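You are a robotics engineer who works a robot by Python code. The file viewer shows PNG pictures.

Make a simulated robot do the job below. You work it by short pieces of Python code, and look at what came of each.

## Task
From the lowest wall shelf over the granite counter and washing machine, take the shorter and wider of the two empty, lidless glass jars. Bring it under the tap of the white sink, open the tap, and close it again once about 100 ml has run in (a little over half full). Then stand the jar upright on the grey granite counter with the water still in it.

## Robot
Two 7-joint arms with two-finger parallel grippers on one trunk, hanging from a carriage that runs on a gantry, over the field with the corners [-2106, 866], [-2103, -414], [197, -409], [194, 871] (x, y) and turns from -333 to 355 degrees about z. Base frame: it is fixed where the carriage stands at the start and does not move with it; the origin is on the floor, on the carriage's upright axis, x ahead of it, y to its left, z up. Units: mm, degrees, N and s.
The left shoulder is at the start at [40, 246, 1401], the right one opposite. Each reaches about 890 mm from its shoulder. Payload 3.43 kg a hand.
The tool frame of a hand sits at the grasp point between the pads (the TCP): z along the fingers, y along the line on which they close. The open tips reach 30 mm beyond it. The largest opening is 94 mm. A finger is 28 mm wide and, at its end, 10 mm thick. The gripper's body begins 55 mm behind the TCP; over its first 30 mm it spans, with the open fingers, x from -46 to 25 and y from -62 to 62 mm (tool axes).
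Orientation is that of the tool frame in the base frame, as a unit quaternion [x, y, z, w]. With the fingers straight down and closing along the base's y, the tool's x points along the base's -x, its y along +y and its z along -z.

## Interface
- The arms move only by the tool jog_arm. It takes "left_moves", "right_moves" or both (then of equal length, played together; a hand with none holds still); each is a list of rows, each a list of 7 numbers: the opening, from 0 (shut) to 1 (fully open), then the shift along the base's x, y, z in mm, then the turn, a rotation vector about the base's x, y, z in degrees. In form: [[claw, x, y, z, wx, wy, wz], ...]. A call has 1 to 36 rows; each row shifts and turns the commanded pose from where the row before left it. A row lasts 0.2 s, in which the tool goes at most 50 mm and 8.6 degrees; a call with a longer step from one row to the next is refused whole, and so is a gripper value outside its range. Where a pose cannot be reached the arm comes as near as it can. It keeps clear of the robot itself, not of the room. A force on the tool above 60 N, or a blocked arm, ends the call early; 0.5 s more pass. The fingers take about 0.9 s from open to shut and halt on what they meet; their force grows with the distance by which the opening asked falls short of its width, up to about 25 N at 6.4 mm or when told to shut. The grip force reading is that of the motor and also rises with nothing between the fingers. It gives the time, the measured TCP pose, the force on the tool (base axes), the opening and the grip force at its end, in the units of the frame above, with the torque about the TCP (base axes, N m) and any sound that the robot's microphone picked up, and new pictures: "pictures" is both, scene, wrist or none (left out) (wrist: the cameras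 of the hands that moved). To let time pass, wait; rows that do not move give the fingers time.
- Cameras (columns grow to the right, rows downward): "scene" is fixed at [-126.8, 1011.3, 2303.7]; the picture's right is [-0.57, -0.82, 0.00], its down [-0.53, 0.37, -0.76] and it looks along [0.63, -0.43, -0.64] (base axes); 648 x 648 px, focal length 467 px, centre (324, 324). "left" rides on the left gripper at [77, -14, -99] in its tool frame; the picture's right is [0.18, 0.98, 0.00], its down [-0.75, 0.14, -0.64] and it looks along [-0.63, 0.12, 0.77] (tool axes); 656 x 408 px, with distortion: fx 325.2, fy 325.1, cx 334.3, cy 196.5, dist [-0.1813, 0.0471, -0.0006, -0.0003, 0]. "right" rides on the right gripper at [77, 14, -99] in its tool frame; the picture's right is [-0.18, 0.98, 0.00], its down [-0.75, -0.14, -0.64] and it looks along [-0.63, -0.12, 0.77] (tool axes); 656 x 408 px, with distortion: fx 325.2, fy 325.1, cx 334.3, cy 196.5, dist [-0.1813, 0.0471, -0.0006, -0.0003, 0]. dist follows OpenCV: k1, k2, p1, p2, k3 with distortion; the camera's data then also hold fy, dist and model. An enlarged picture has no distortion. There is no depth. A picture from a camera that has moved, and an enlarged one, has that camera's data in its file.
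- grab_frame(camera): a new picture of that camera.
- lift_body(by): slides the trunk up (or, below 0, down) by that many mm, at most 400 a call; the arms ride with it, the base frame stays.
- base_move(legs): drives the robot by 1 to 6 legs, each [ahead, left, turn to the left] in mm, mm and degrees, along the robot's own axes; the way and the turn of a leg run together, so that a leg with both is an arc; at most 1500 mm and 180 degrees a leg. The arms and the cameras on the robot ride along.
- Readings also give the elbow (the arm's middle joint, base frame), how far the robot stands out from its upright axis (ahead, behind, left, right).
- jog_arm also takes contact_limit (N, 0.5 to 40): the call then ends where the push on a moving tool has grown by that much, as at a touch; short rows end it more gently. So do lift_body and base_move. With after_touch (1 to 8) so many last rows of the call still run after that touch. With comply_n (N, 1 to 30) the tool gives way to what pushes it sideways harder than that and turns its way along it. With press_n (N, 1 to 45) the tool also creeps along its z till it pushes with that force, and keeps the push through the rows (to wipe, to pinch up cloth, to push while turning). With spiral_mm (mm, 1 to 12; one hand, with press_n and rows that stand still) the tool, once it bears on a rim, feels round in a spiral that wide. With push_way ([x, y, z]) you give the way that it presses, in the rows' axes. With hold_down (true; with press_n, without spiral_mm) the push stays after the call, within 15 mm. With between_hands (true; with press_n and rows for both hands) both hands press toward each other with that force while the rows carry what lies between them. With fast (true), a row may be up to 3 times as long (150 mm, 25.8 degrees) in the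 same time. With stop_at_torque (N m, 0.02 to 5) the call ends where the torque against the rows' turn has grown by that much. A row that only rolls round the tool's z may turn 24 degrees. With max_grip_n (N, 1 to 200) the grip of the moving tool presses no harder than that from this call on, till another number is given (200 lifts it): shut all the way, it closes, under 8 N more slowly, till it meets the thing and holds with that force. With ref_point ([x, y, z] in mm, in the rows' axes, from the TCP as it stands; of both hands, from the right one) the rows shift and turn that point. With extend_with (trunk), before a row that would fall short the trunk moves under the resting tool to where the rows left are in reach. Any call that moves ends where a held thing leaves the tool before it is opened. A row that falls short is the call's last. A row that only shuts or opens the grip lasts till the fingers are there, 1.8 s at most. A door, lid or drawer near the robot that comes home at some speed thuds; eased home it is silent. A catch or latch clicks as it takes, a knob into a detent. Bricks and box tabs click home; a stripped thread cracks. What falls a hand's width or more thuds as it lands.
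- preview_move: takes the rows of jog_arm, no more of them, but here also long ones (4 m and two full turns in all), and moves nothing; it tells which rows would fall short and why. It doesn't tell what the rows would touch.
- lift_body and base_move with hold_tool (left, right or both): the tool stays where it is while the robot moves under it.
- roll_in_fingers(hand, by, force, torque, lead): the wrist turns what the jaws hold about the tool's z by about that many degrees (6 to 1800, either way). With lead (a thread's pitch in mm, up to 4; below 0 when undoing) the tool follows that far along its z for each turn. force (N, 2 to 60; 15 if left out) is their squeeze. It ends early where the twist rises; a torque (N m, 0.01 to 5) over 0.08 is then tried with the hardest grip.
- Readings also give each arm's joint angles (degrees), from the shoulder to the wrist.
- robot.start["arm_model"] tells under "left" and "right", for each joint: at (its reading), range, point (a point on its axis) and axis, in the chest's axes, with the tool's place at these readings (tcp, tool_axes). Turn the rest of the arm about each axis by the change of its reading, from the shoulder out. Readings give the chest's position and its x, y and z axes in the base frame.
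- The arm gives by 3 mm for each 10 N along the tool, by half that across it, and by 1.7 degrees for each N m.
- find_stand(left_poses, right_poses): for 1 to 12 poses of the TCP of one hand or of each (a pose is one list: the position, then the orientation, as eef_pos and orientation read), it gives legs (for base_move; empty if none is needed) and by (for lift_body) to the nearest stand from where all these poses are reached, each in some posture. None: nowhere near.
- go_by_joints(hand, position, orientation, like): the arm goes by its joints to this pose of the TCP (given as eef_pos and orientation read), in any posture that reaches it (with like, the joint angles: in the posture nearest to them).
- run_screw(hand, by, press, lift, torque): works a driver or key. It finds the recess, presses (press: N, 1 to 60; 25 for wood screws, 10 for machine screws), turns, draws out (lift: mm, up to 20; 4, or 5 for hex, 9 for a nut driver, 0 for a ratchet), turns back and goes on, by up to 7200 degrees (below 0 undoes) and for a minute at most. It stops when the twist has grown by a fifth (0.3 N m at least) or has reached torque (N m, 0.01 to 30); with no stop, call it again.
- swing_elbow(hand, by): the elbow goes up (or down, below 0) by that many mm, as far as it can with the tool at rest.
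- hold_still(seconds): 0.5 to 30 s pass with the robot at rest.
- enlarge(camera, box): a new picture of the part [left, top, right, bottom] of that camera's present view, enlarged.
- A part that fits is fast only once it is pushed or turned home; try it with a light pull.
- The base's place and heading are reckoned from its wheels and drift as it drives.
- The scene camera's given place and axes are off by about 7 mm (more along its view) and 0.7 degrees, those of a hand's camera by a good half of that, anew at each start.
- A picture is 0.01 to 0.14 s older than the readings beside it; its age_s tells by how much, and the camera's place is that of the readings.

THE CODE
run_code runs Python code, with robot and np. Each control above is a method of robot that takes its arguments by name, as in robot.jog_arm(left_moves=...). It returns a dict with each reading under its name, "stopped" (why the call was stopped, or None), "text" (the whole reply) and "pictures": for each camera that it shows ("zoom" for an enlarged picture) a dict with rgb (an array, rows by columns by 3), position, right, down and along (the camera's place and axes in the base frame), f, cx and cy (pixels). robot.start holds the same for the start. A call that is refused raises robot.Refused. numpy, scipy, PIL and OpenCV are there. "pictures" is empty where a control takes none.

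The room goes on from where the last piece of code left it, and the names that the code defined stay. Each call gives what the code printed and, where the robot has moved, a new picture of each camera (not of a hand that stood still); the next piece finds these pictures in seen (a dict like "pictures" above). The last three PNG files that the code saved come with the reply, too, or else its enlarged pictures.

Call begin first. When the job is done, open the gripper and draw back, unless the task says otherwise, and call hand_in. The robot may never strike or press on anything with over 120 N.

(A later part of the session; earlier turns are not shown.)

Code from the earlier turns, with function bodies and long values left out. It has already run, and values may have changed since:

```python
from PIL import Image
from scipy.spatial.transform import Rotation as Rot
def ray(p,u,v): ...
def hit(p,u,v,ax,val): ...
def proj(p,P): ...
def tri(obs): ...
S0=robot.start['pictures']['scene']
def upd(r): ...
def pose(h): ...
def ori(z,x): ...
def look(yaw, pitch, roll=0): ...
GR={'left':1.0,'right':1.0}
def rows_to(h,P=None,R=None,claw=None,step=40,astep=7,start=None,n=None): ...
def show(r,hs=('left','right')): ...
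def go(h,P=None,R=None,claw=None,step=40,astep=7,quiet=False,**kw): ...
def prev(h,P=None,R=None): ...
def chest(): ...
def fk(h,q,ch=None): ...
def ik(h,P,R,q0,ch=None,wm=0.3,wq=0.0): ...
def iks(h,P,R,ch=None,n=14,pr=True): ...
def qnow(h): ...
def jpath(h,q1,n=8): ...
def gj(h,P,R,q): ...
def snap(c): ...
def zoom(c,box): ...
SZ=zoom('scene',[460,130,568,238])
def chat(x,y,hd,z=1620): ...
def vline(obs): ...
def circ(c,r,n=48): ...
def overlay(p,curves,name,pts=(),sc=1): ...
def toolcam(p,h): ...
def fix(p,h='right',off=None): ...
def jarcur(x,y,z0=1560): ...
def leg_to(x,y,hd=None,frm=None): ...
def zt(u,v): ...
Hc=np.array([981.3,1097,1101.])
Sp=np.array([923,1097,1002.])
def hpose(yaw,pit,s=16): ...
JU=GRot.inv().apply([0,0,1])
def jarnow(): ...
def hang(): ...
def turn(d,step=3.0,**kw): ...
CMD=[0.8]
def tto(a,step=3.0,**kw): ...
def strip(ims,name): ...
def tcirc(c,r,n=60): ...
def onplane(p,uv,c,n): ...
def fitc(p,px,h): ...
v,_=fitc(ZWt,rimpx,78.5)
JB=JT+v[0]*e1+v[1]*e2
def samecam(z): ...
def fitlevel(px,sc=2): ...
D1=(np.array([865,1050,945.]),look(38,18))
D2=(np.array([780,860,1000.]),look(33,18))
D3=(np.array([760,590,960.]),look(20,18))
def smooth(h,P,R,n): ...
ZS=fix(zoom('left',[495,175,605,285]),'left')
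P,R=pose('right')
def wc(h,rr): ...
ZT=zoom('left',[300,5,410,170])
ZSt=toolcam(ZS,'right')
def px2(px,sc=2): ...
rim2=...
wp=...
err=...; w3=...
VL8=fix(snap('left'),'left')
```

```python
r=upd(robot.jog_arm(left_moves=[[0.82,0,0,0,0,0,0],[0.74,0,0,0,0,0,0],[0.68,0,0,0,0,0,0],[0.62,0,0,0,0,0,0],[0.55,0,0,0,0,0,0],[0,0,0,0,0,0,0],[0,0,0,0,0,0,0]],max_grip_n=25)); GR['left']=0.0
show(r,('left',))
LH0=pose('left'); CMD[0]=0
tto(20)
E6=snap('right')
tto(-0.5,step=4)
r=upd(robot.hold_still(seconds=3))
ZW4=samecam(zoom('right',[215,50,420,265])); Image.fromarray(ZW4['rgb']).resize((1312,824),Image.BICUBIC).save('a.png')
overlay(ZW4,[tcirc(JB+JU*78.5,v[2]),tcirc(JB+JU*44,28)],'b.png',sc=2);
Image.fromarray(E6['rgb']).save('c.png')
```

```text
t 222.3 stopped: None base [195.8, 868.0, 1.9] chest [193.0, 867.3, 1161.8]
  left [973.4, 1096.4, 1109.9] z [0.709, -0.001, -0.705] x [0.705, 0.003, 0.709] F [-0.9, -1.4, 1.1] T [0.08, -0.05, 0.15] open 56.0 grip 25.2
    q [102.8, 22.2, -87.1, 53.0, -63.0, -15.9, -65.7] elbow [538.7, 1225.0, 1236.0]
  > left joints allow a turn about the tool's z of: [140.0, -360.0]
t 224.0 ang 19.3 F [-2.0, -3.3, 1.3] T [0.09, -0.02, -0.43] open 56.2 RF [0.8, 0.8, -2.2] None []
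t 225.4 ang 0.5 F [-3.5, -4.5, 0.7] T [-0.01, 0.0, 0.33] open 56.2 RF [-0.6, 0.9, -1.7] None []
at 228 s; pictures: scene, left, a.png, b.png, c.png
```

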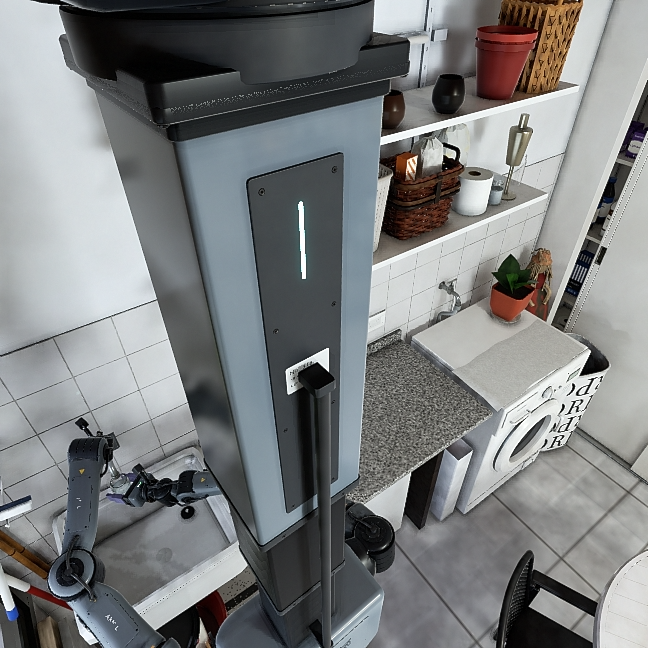

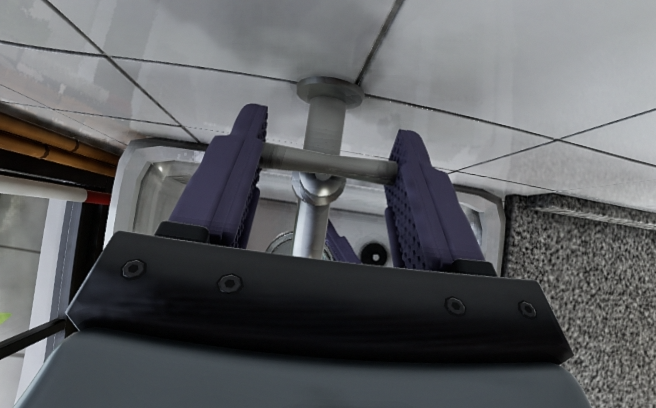

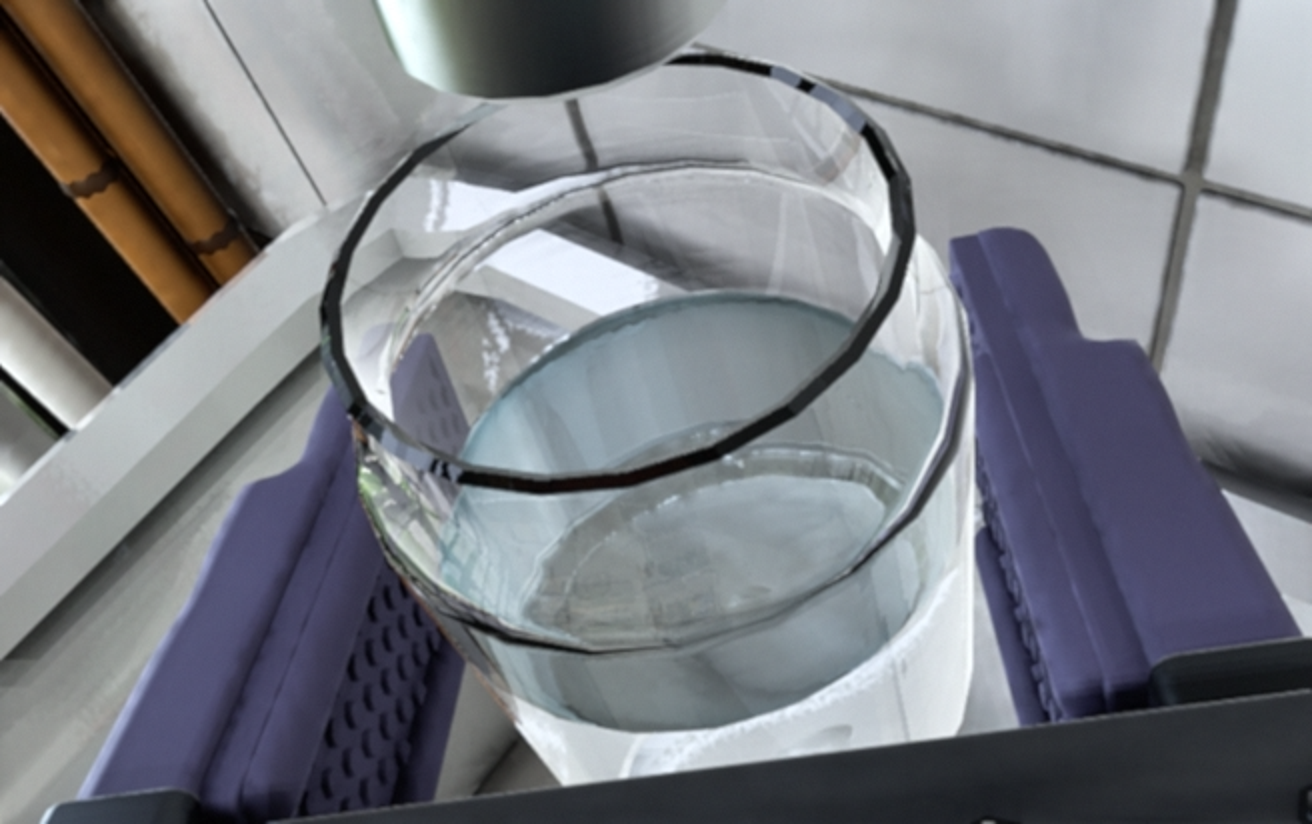

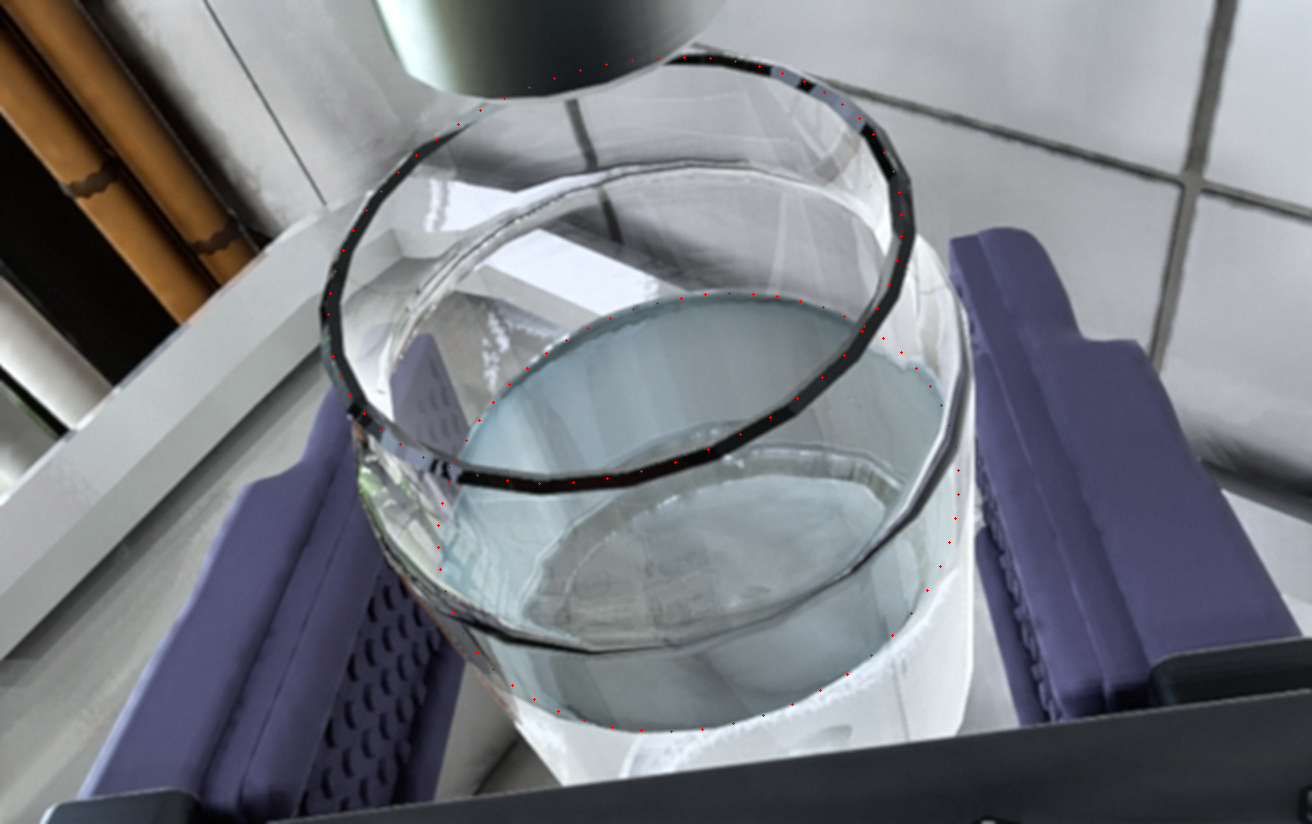

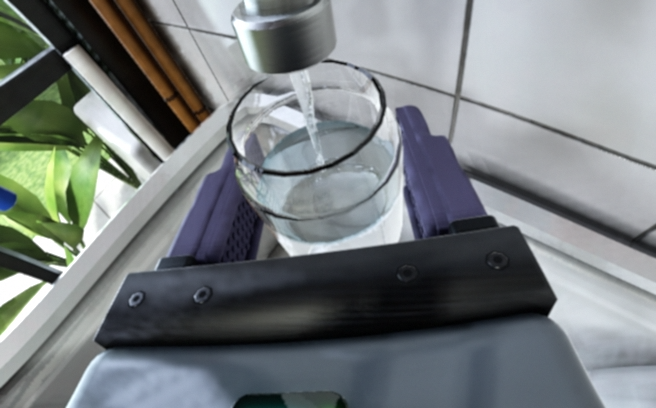

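```python
turn(-2.5,step=0.5,stop_at_torque=0.3)
r=upd(robot.jog_arm(left_moves=[[0.62,0,0,0,0,0,0],[0.7,0,0,0,0,0,0],[0.82,0,0,0,0,0,0],[0.82,0,0,0,0,0,0]])); GR['left']=0.82; show(r,('left',))
go('left',*hpose(0,45,s=110),step=12,quiet=True)
go('left',[740,1170,1200],look(-10,25),step=20,astep=4)
r=upd(robot.hold_still(seconds=3))
ZW5=samecam(zoom('right',[215,50,420,265])); overlay(ZW5,[tcirc(JB+JU*44,28)],'a.png',sc=1.5)
smooth('right',*D1,10)
smooth('right',*D2,18)
smooth('right',*D3,22)
print(jarnow())
```

```text
t 229.8 ang -0.6 F [-0.8, -1.9, 0.2] T [0.08, -0.07, 0.0] open 55.8 RF [-1.1, -0.4, -1.8] stopped in row 4 (left hand): the torque grew by the amount asked; the commanded pose is now the measured one []
t 231.7 stopped: None base [195.8, 868.0, 1.9] chest [194.1, 866.7, 1162.7]
  left [973.5, 1097.8, 1110.3] z [0.705, -0.009, -0.709] x [0.709, -0.005, 0.705] F [-0.5, 0.3, 0.1] T [0.0, 0.0, 0.0] open 76.9 grip 0.0
    q [102.7, 22.1, -86.7, 52.3, -63.1, -15.4, -66.7] elbow [540.6, 1226.1, 1237.7]
  > left joints allow a turn about the tool's z of: [140.0, -360.0]
t 236.2 stopped: None base [195.7, 868.0, 1.9] chest [193.9, 866.8, 1163.1]
  left [741.3, 1168.0, 1200.2] z [0.891, -0.161, -0.425] x [0.419, -0.068, 0.905] F [-0.4, 0.4, -0.5] T [-0.01, 0.0, 0.0] open 76.9 grip 0.0
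    q [108.1, 70.5, -77.2, 122.8, -61.6, -20.6, -52.9] elbow [346.6, 1427.2, 1212.6]
  > left joints allow a turn about the tool's z of: [120.0, -220.0]
t 241.4 stopped: None base [195.8, 868.0, 1.9] chest [194.1, 866.6, 1163.1]
  right [865.5, 1050.5, 944.8] z [0.748, 0.59, -0.305] x [0.239, 0.189, 0.952] F [0.2, 0.6, -1.7] T [0.01, 0.0, 0.02] open 63.9 grip 19.1
    q [85.8, 5.9, -109.1, 73.9, -1.7, -30.5, -77.5] elbow [581.1, 626.6, 1129.6]
  > right joints allow a turn about the tool's z of: [200.0, -140.0]
t 245.3 stopped: None base [195.8, 868.0, 1.9] chest [193.5, 866.6, 1163.0]
  right [778.9, 860.9, 1001.2] z [0.797, 0.516, -0.313] x [0.263, 0.171, 0.95] F [-0.3, 0.2, -1.7] T [-0.02, 0.02, 0.01] open 63.9 grip 20.1
    q [95.4, 40.2, -111.7, 116.3, -2.8, -42.8, -78.6] elbow [527.4, 435.3, 1176.5]
  > right joints allow a turn about the tool's z of: [330.0, -120.0]
t 250.2 stopped: None base [195.8, 868.0, 1.9] chest [194.8, 865.8, 1170.7]
  right [759.7, 590.9, 957.1] z [0.893, 0.322, -0.313] x [0.295, 0.105, 0.95] F [0.5, -0.2, -2.1] T [0.03, 0.0, -0.01] open 63.9 grip 19.7
    q [89.7, 78.9, -117.8, 122.7, 10.8, -26.0, -97.9] elbow [346.1, 299.1, 1156.2]
  > right joints allow a turn about the tool's z of: [270.0, -80.0]
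(array([762. , 591.2, 915.3]), array([0., 0., 1.]))
at 250 s; pictures: scene, right, left, a.png
```

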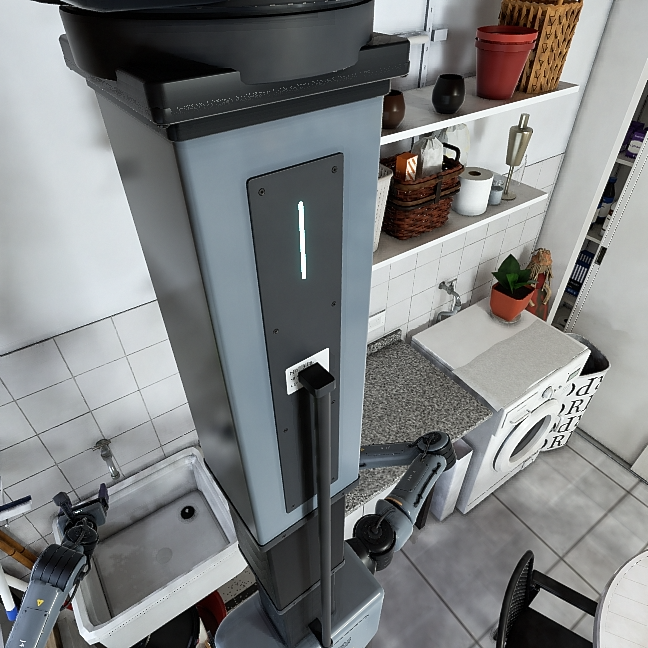

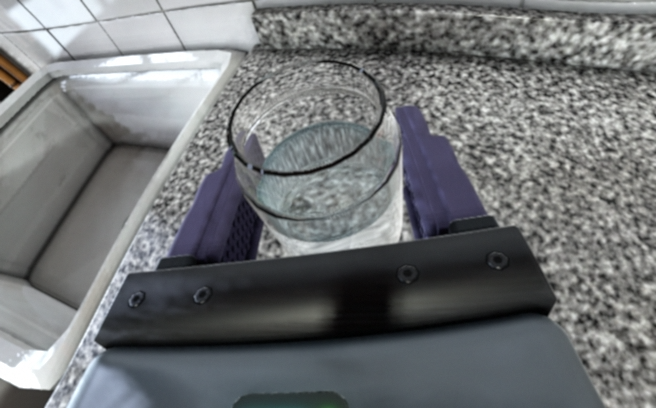

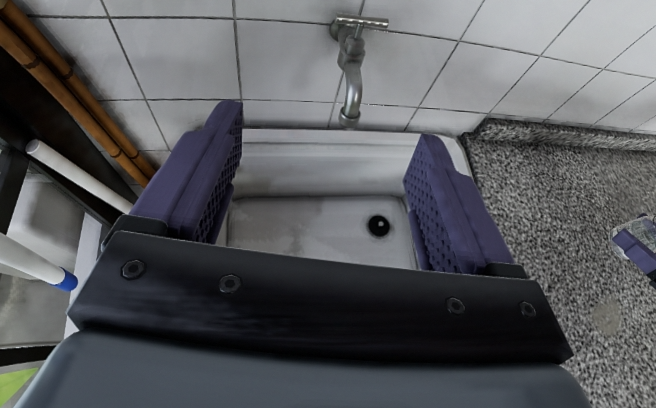

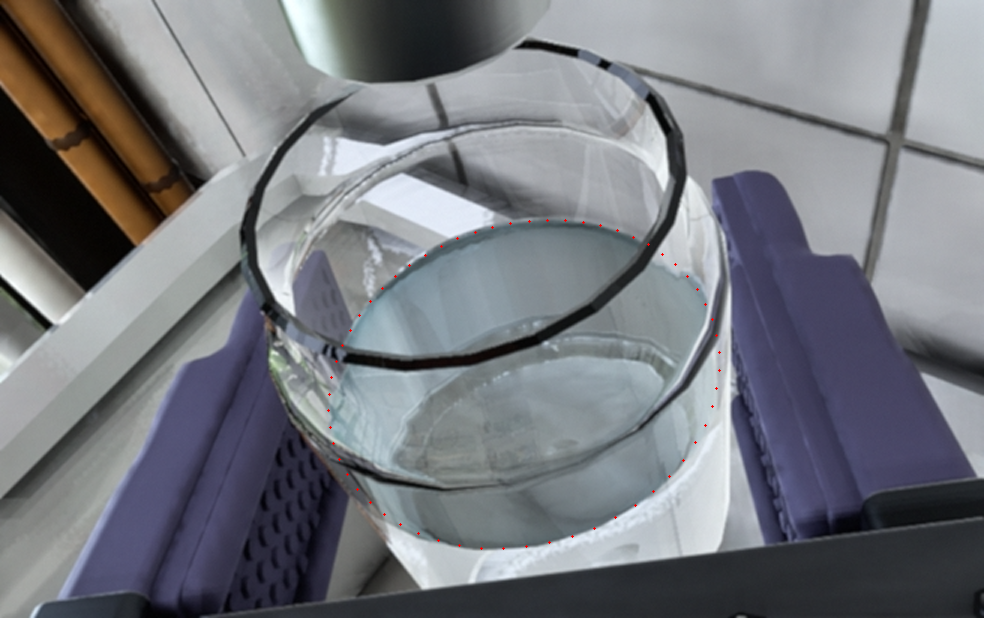

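```python
b,u=jarnow(); print(u.tolist())
P,R=pose('right'); corr=Rot.from_rotvec(np.cross(u,[0,0,1]))
smooth('right',[760,590,915.],corr*R,6)
r=upd(robot.jog_arm(right_moves=[[0,0,0,-1.8,0,0,0]]*36,contact_limit=2.5)); show(r,('right',))
b,u=jarnow(); print(b,u.tolist())
```

```text
[0.006953344869807931, 0.0015221601222928523, 0.9999746666909531]
t 251.9 stopped: None base [195.8, 868.0, 1.9] chest [194.7, 865.8, 1170.7]
  right [761.0, 588.3, 915.0] z [0.897, 0.324, -0.299] x [0.282, 0.102, 0.954] F [-0.4, -1.0, -1.9] T [0.0, 0.03, -0.01] open 63.9 grip 19.3
    q [83.3, 75.3, -119.8, 118.4, 20.6, -24.4, -102.2] elbow [363.5, 304.6, 1144.0]
  > right joints allow a turn about the tool's z of: [270.0, -70.0]
t 256.6 stopped: stopped in row 21 (right hand): the force on the tool changed by as much as was asked; the commanded pose now lies on the row's line, as far along as the tool got base [195.8, 868.0, 1.9] chest [194.9, 865.7, 1170.7]
  right [762.0, 589.2, 881.0] z [0.898, 0.322, -0.298] x [0.28, 0.103, 0.955] F [0.0, 0.8, -1.0] T [-0.02, -0.05, 0.0] open 63.9 grip 19.4
    q [78.3, 71.9, -120.8, 114.5, 26.8, -23.3, -104.3] elbow [377.6, 315.3, 1127.1]
  > right joints allow a turn about the tool's z of: [280.0, -70.0]
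  > stopped in row 21 (right hand): the force on the tool changed by as much as was asked; the commanded pose now lies on the row's line, as far along as the tool got
[765.  589.6 839.2] [-0.008832487151225839, -0.0012311856454253717, 0.9999602348856825]
at 257 s; pictures: scene, right
```

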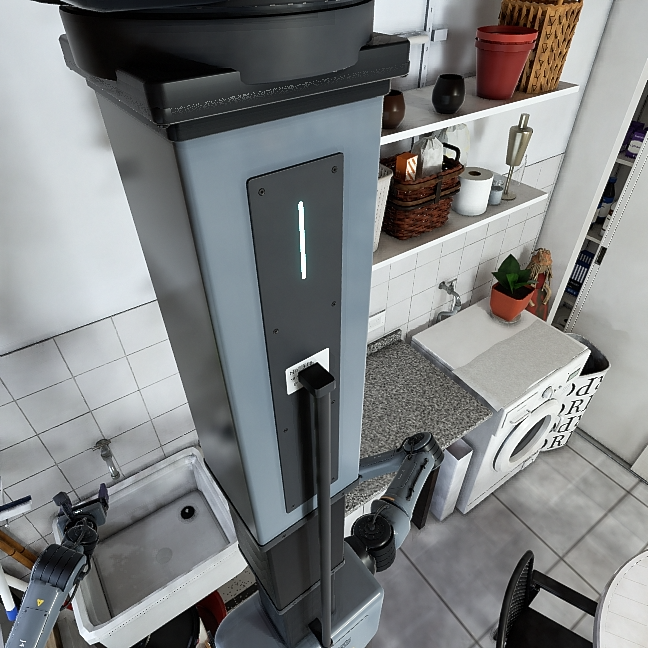

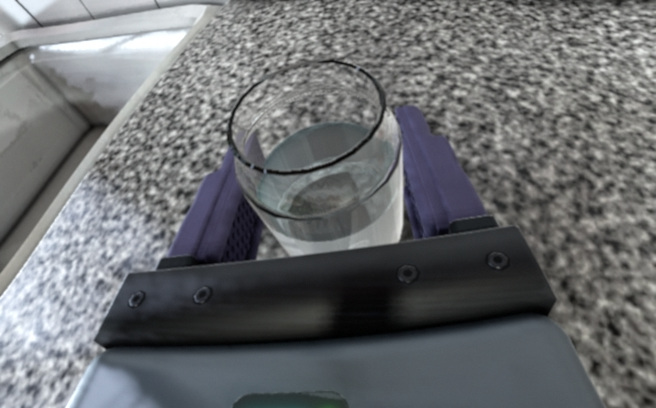

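```python
r=upd(robot.jog_arm(right_moves=[[0,0,0,-0.5,0,0,0]]*2+[[0,0,0,0,0,0,0]]*4)); show(r,('right',))
if r['right_contact_force'][2]>-0.5:
    r=upd(robot.jog_arm(right_moves=[[c,0,0,0,0,0,0] for c in (0.62,0.66,0.70,0.74,0.8,0.9,1,1)])); GR['right']=1.0; show(r,('right',))
    P,R=pose('right'); JF=jarnow()[0]
    go('right',P-R.apply([0,0,90]),step=8)
```

```text
t 257.9 stopped: None base [195.8, 868.0, 1.9] chest [194.9, 865.7, 1170.7]
  right [762.0, 589.2, 881.0] z [0.898, 0.323, -0.3] x [0.281, 0.103, 0.954] F [0.5, -0.5, -0.3] T [-0.02, -0.05, 0.01] open 63.9 grip 19.8
    q [78.3, 71.9, -120.8, 114.5, 26.8, -23.3, -104.3] elbow [377.6, 315.3, 1127.1]
  > right joints allow a turn about the tool's z of: [280.0, -70.0]
t 260.3 stopped: None base [195.8, 868.0, 1.9] chest [194.9, 865.7, 1170.7]
  right [760.5, 591.2, 880.8] z [0.898, 0.322, -0.298] x [0.28, 0.103, 0.955] F [-0.3, 0.3, 0.5] T [0.03, -0.03, -0.01] open 94.1 grip 0.0
    q [78.1, 71.8, -120.8, 114.4, 27.0, -23.2, -104.4] elbow [376.6, 312.4, 1126.6]
  > right joints allow a turn about the tool's z of: [280.0, -70.0]
t 263.1 stopped: None base [195.8, 868.0, 1.9] chest [195.2, 865.7, 1159.6]
  right [680.2, 561.0, 908.6] z [0.898, 0.323, -0.3] x [0.281, 0.103, 0.954] F [0.3, 0.3, -0.2] T [-0.04, 0.01, 0.0] open 94.1 grip 0.0
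    q [78.6, 89.1, -121.2, 129.6, 25.0, -20.3, -111.8] elbow [283.6, 284.6, 1135.4]
  > right joints allow a turn about the tool's z of: [280.0, -60.0]
at 263 s; pictures: scene, right
```

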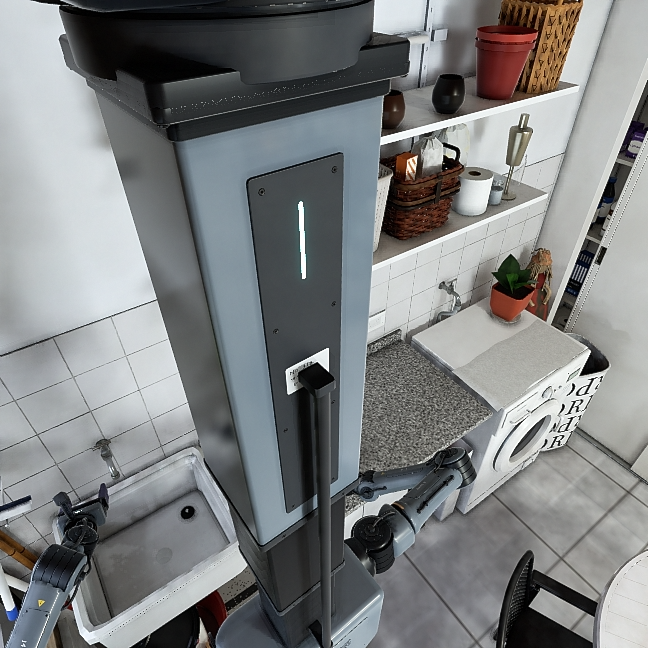

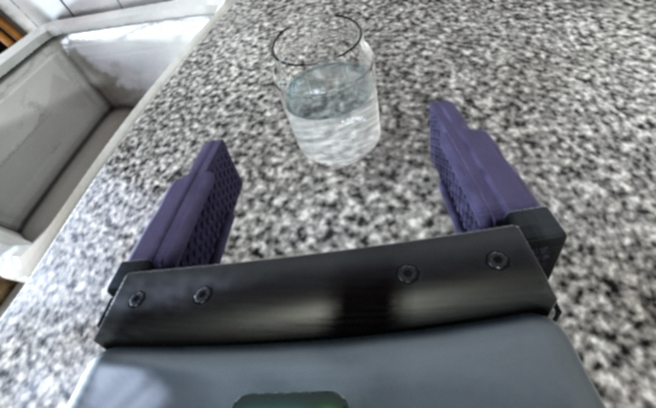

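```python
ZE=fix(zoom('right',[250,5,410,175]))
overlay(ZE,[circ([JF[0],JF[1],839+78.5],24),circ([JF[0],JF[1],839+43],28),circ([JF[0],JF[1],840],28)],'a.png',sc=1.5)
r=upd(robot.lift_body(by=160))
r=upd(robot.base_move(legs=[[-200,0,0]]))
r=upd(robot.lift_body(by=80))
r=upd(robot.base_move(legs=leg_to(-50,50))); show(r)
r=upd(robot.hold_still(seconds=2))
S9=snap('scene')
Image.fromarray(np.hstack([S0['rgb'],S9['rgb']])).save('b.png')
c=proj(S9,[765,590,880])
za=zoom('scene',[c[0]-54,c[1]-54,c[0]+54,c[1]+54]); zb=zoom('scene',[55,405,163,513]); zc=zoom('scene',[460,130,568,238])
Image.fromarray(np.vstack([np.hstack([za['rgb'],zb['rgb']]),np.hstack([SZ['rgb'],zc['rgb']])])).save('c.png')
```

```text
t 273.3 stopped: None base [-56.3, 50.8, 1.2] chest [-55.8, 50.1, 1402.0]
  left [496.0, 343.8, 1440.8] z [0.888, -0.17, -0.426] x [0.42, -0.074, 0.905] F [-0.3, 0.5, 0.0] T [-0.02, 0.0, 0.01] open 76.9 grip 0.1
    q [107.4, 70.2, -76.1, 122.6, -62.4, -20.6, -52.8] elbow [107.9, 608.1, 1452.8]
  right [426.2, -263.8, 1147.7] z [0.903, 0.307, -0.299] x [0.283, 0.098, 0.954] F [0.1, -0.1, 0.3] T [0.05, -0.01, 0.02] open 94.1 grip 0.0
    q [80.0, 89.0, -123.0, 129.5, 25.4, -20.1, -111.9] elbow [24.7, -533.6, 1379.1]
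at 275 s; pictures: scene, right, left, a.png, b.png, c.png
```

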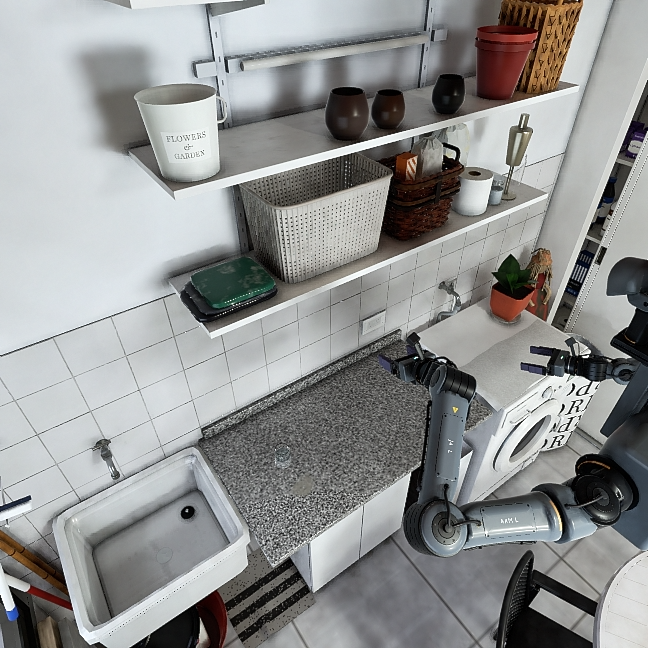

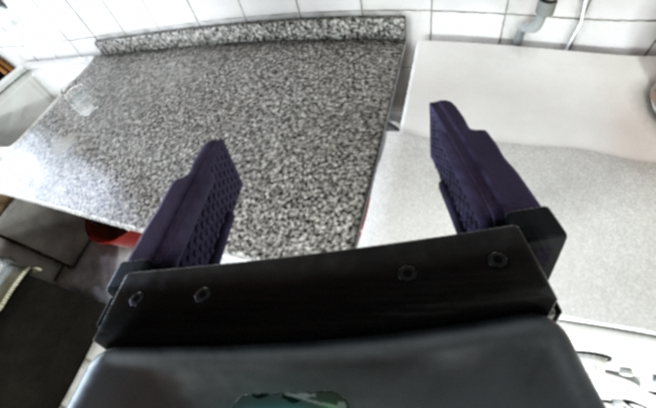

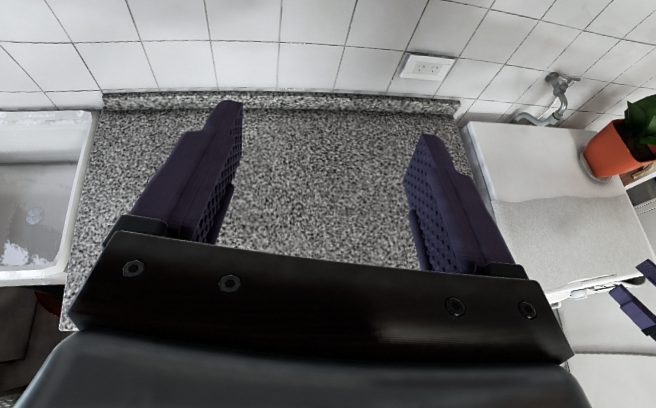

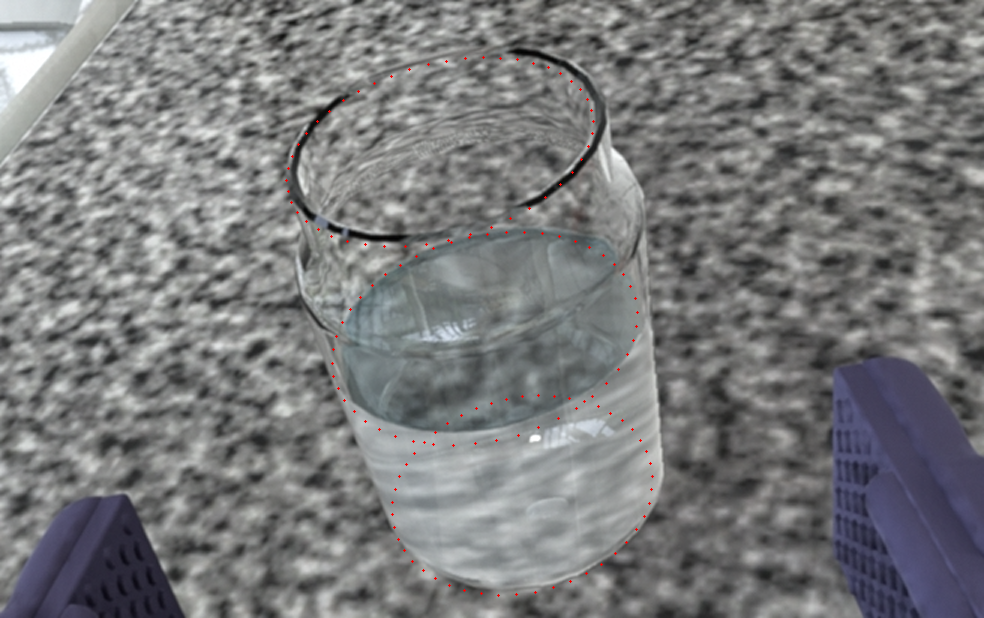

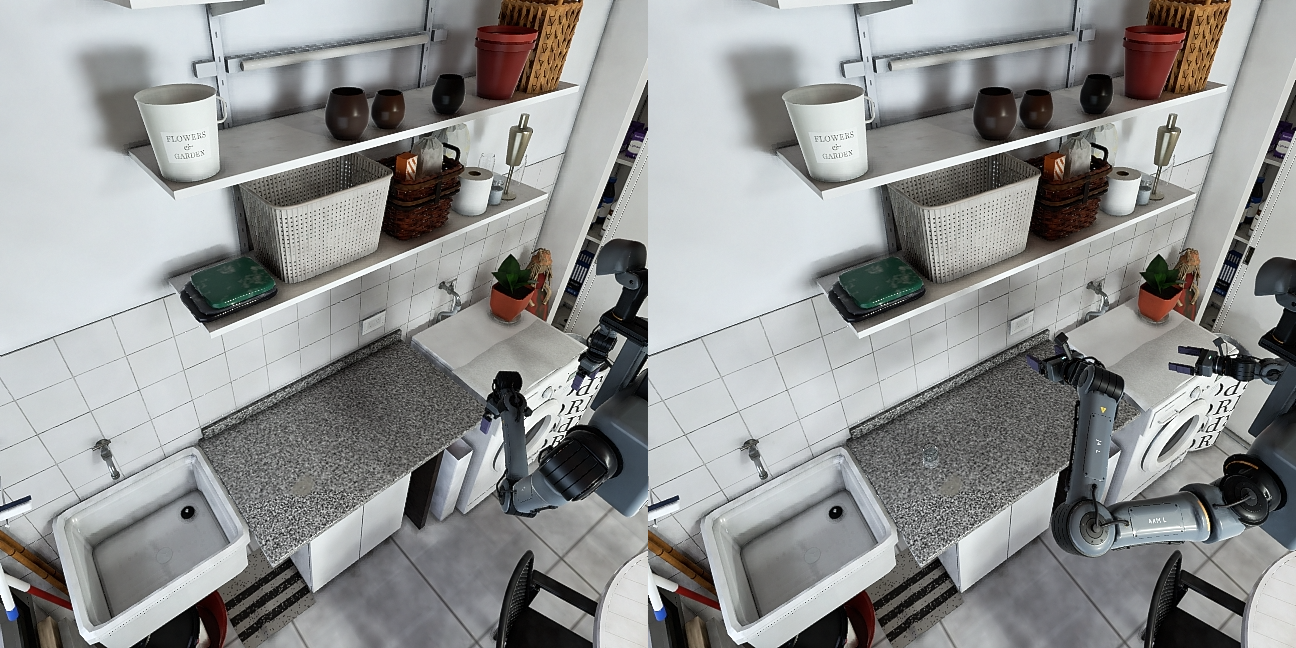

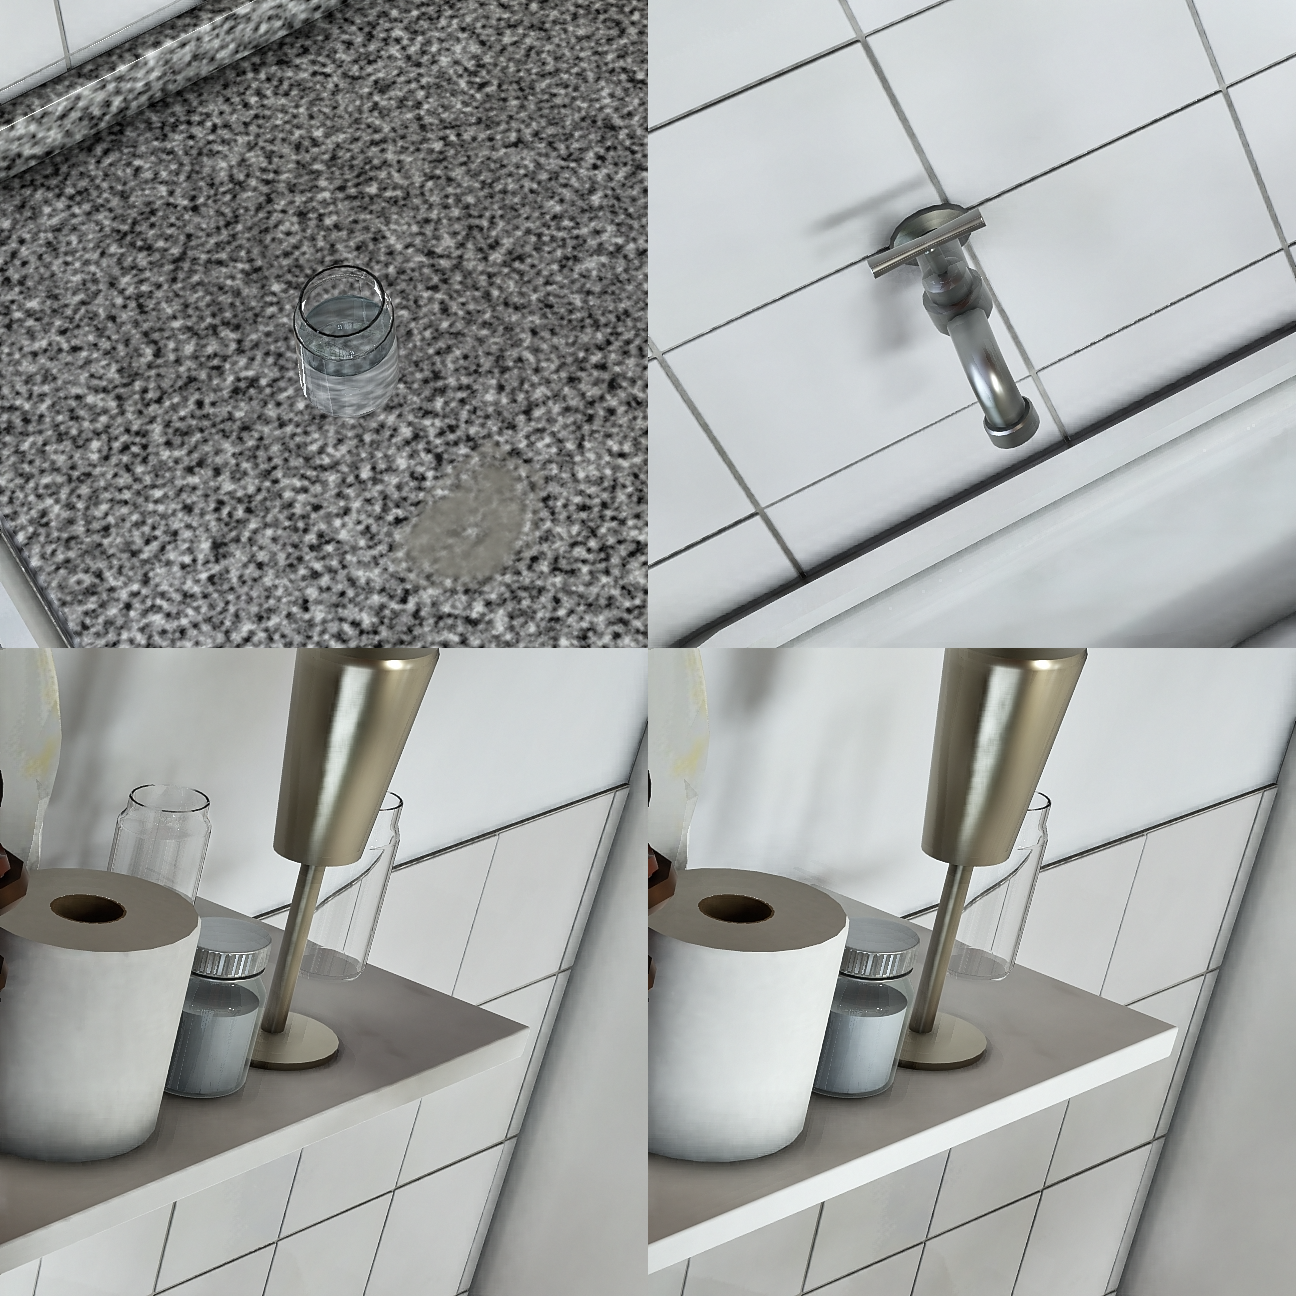

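Request:
hand_in()

```text
Handed in.
```

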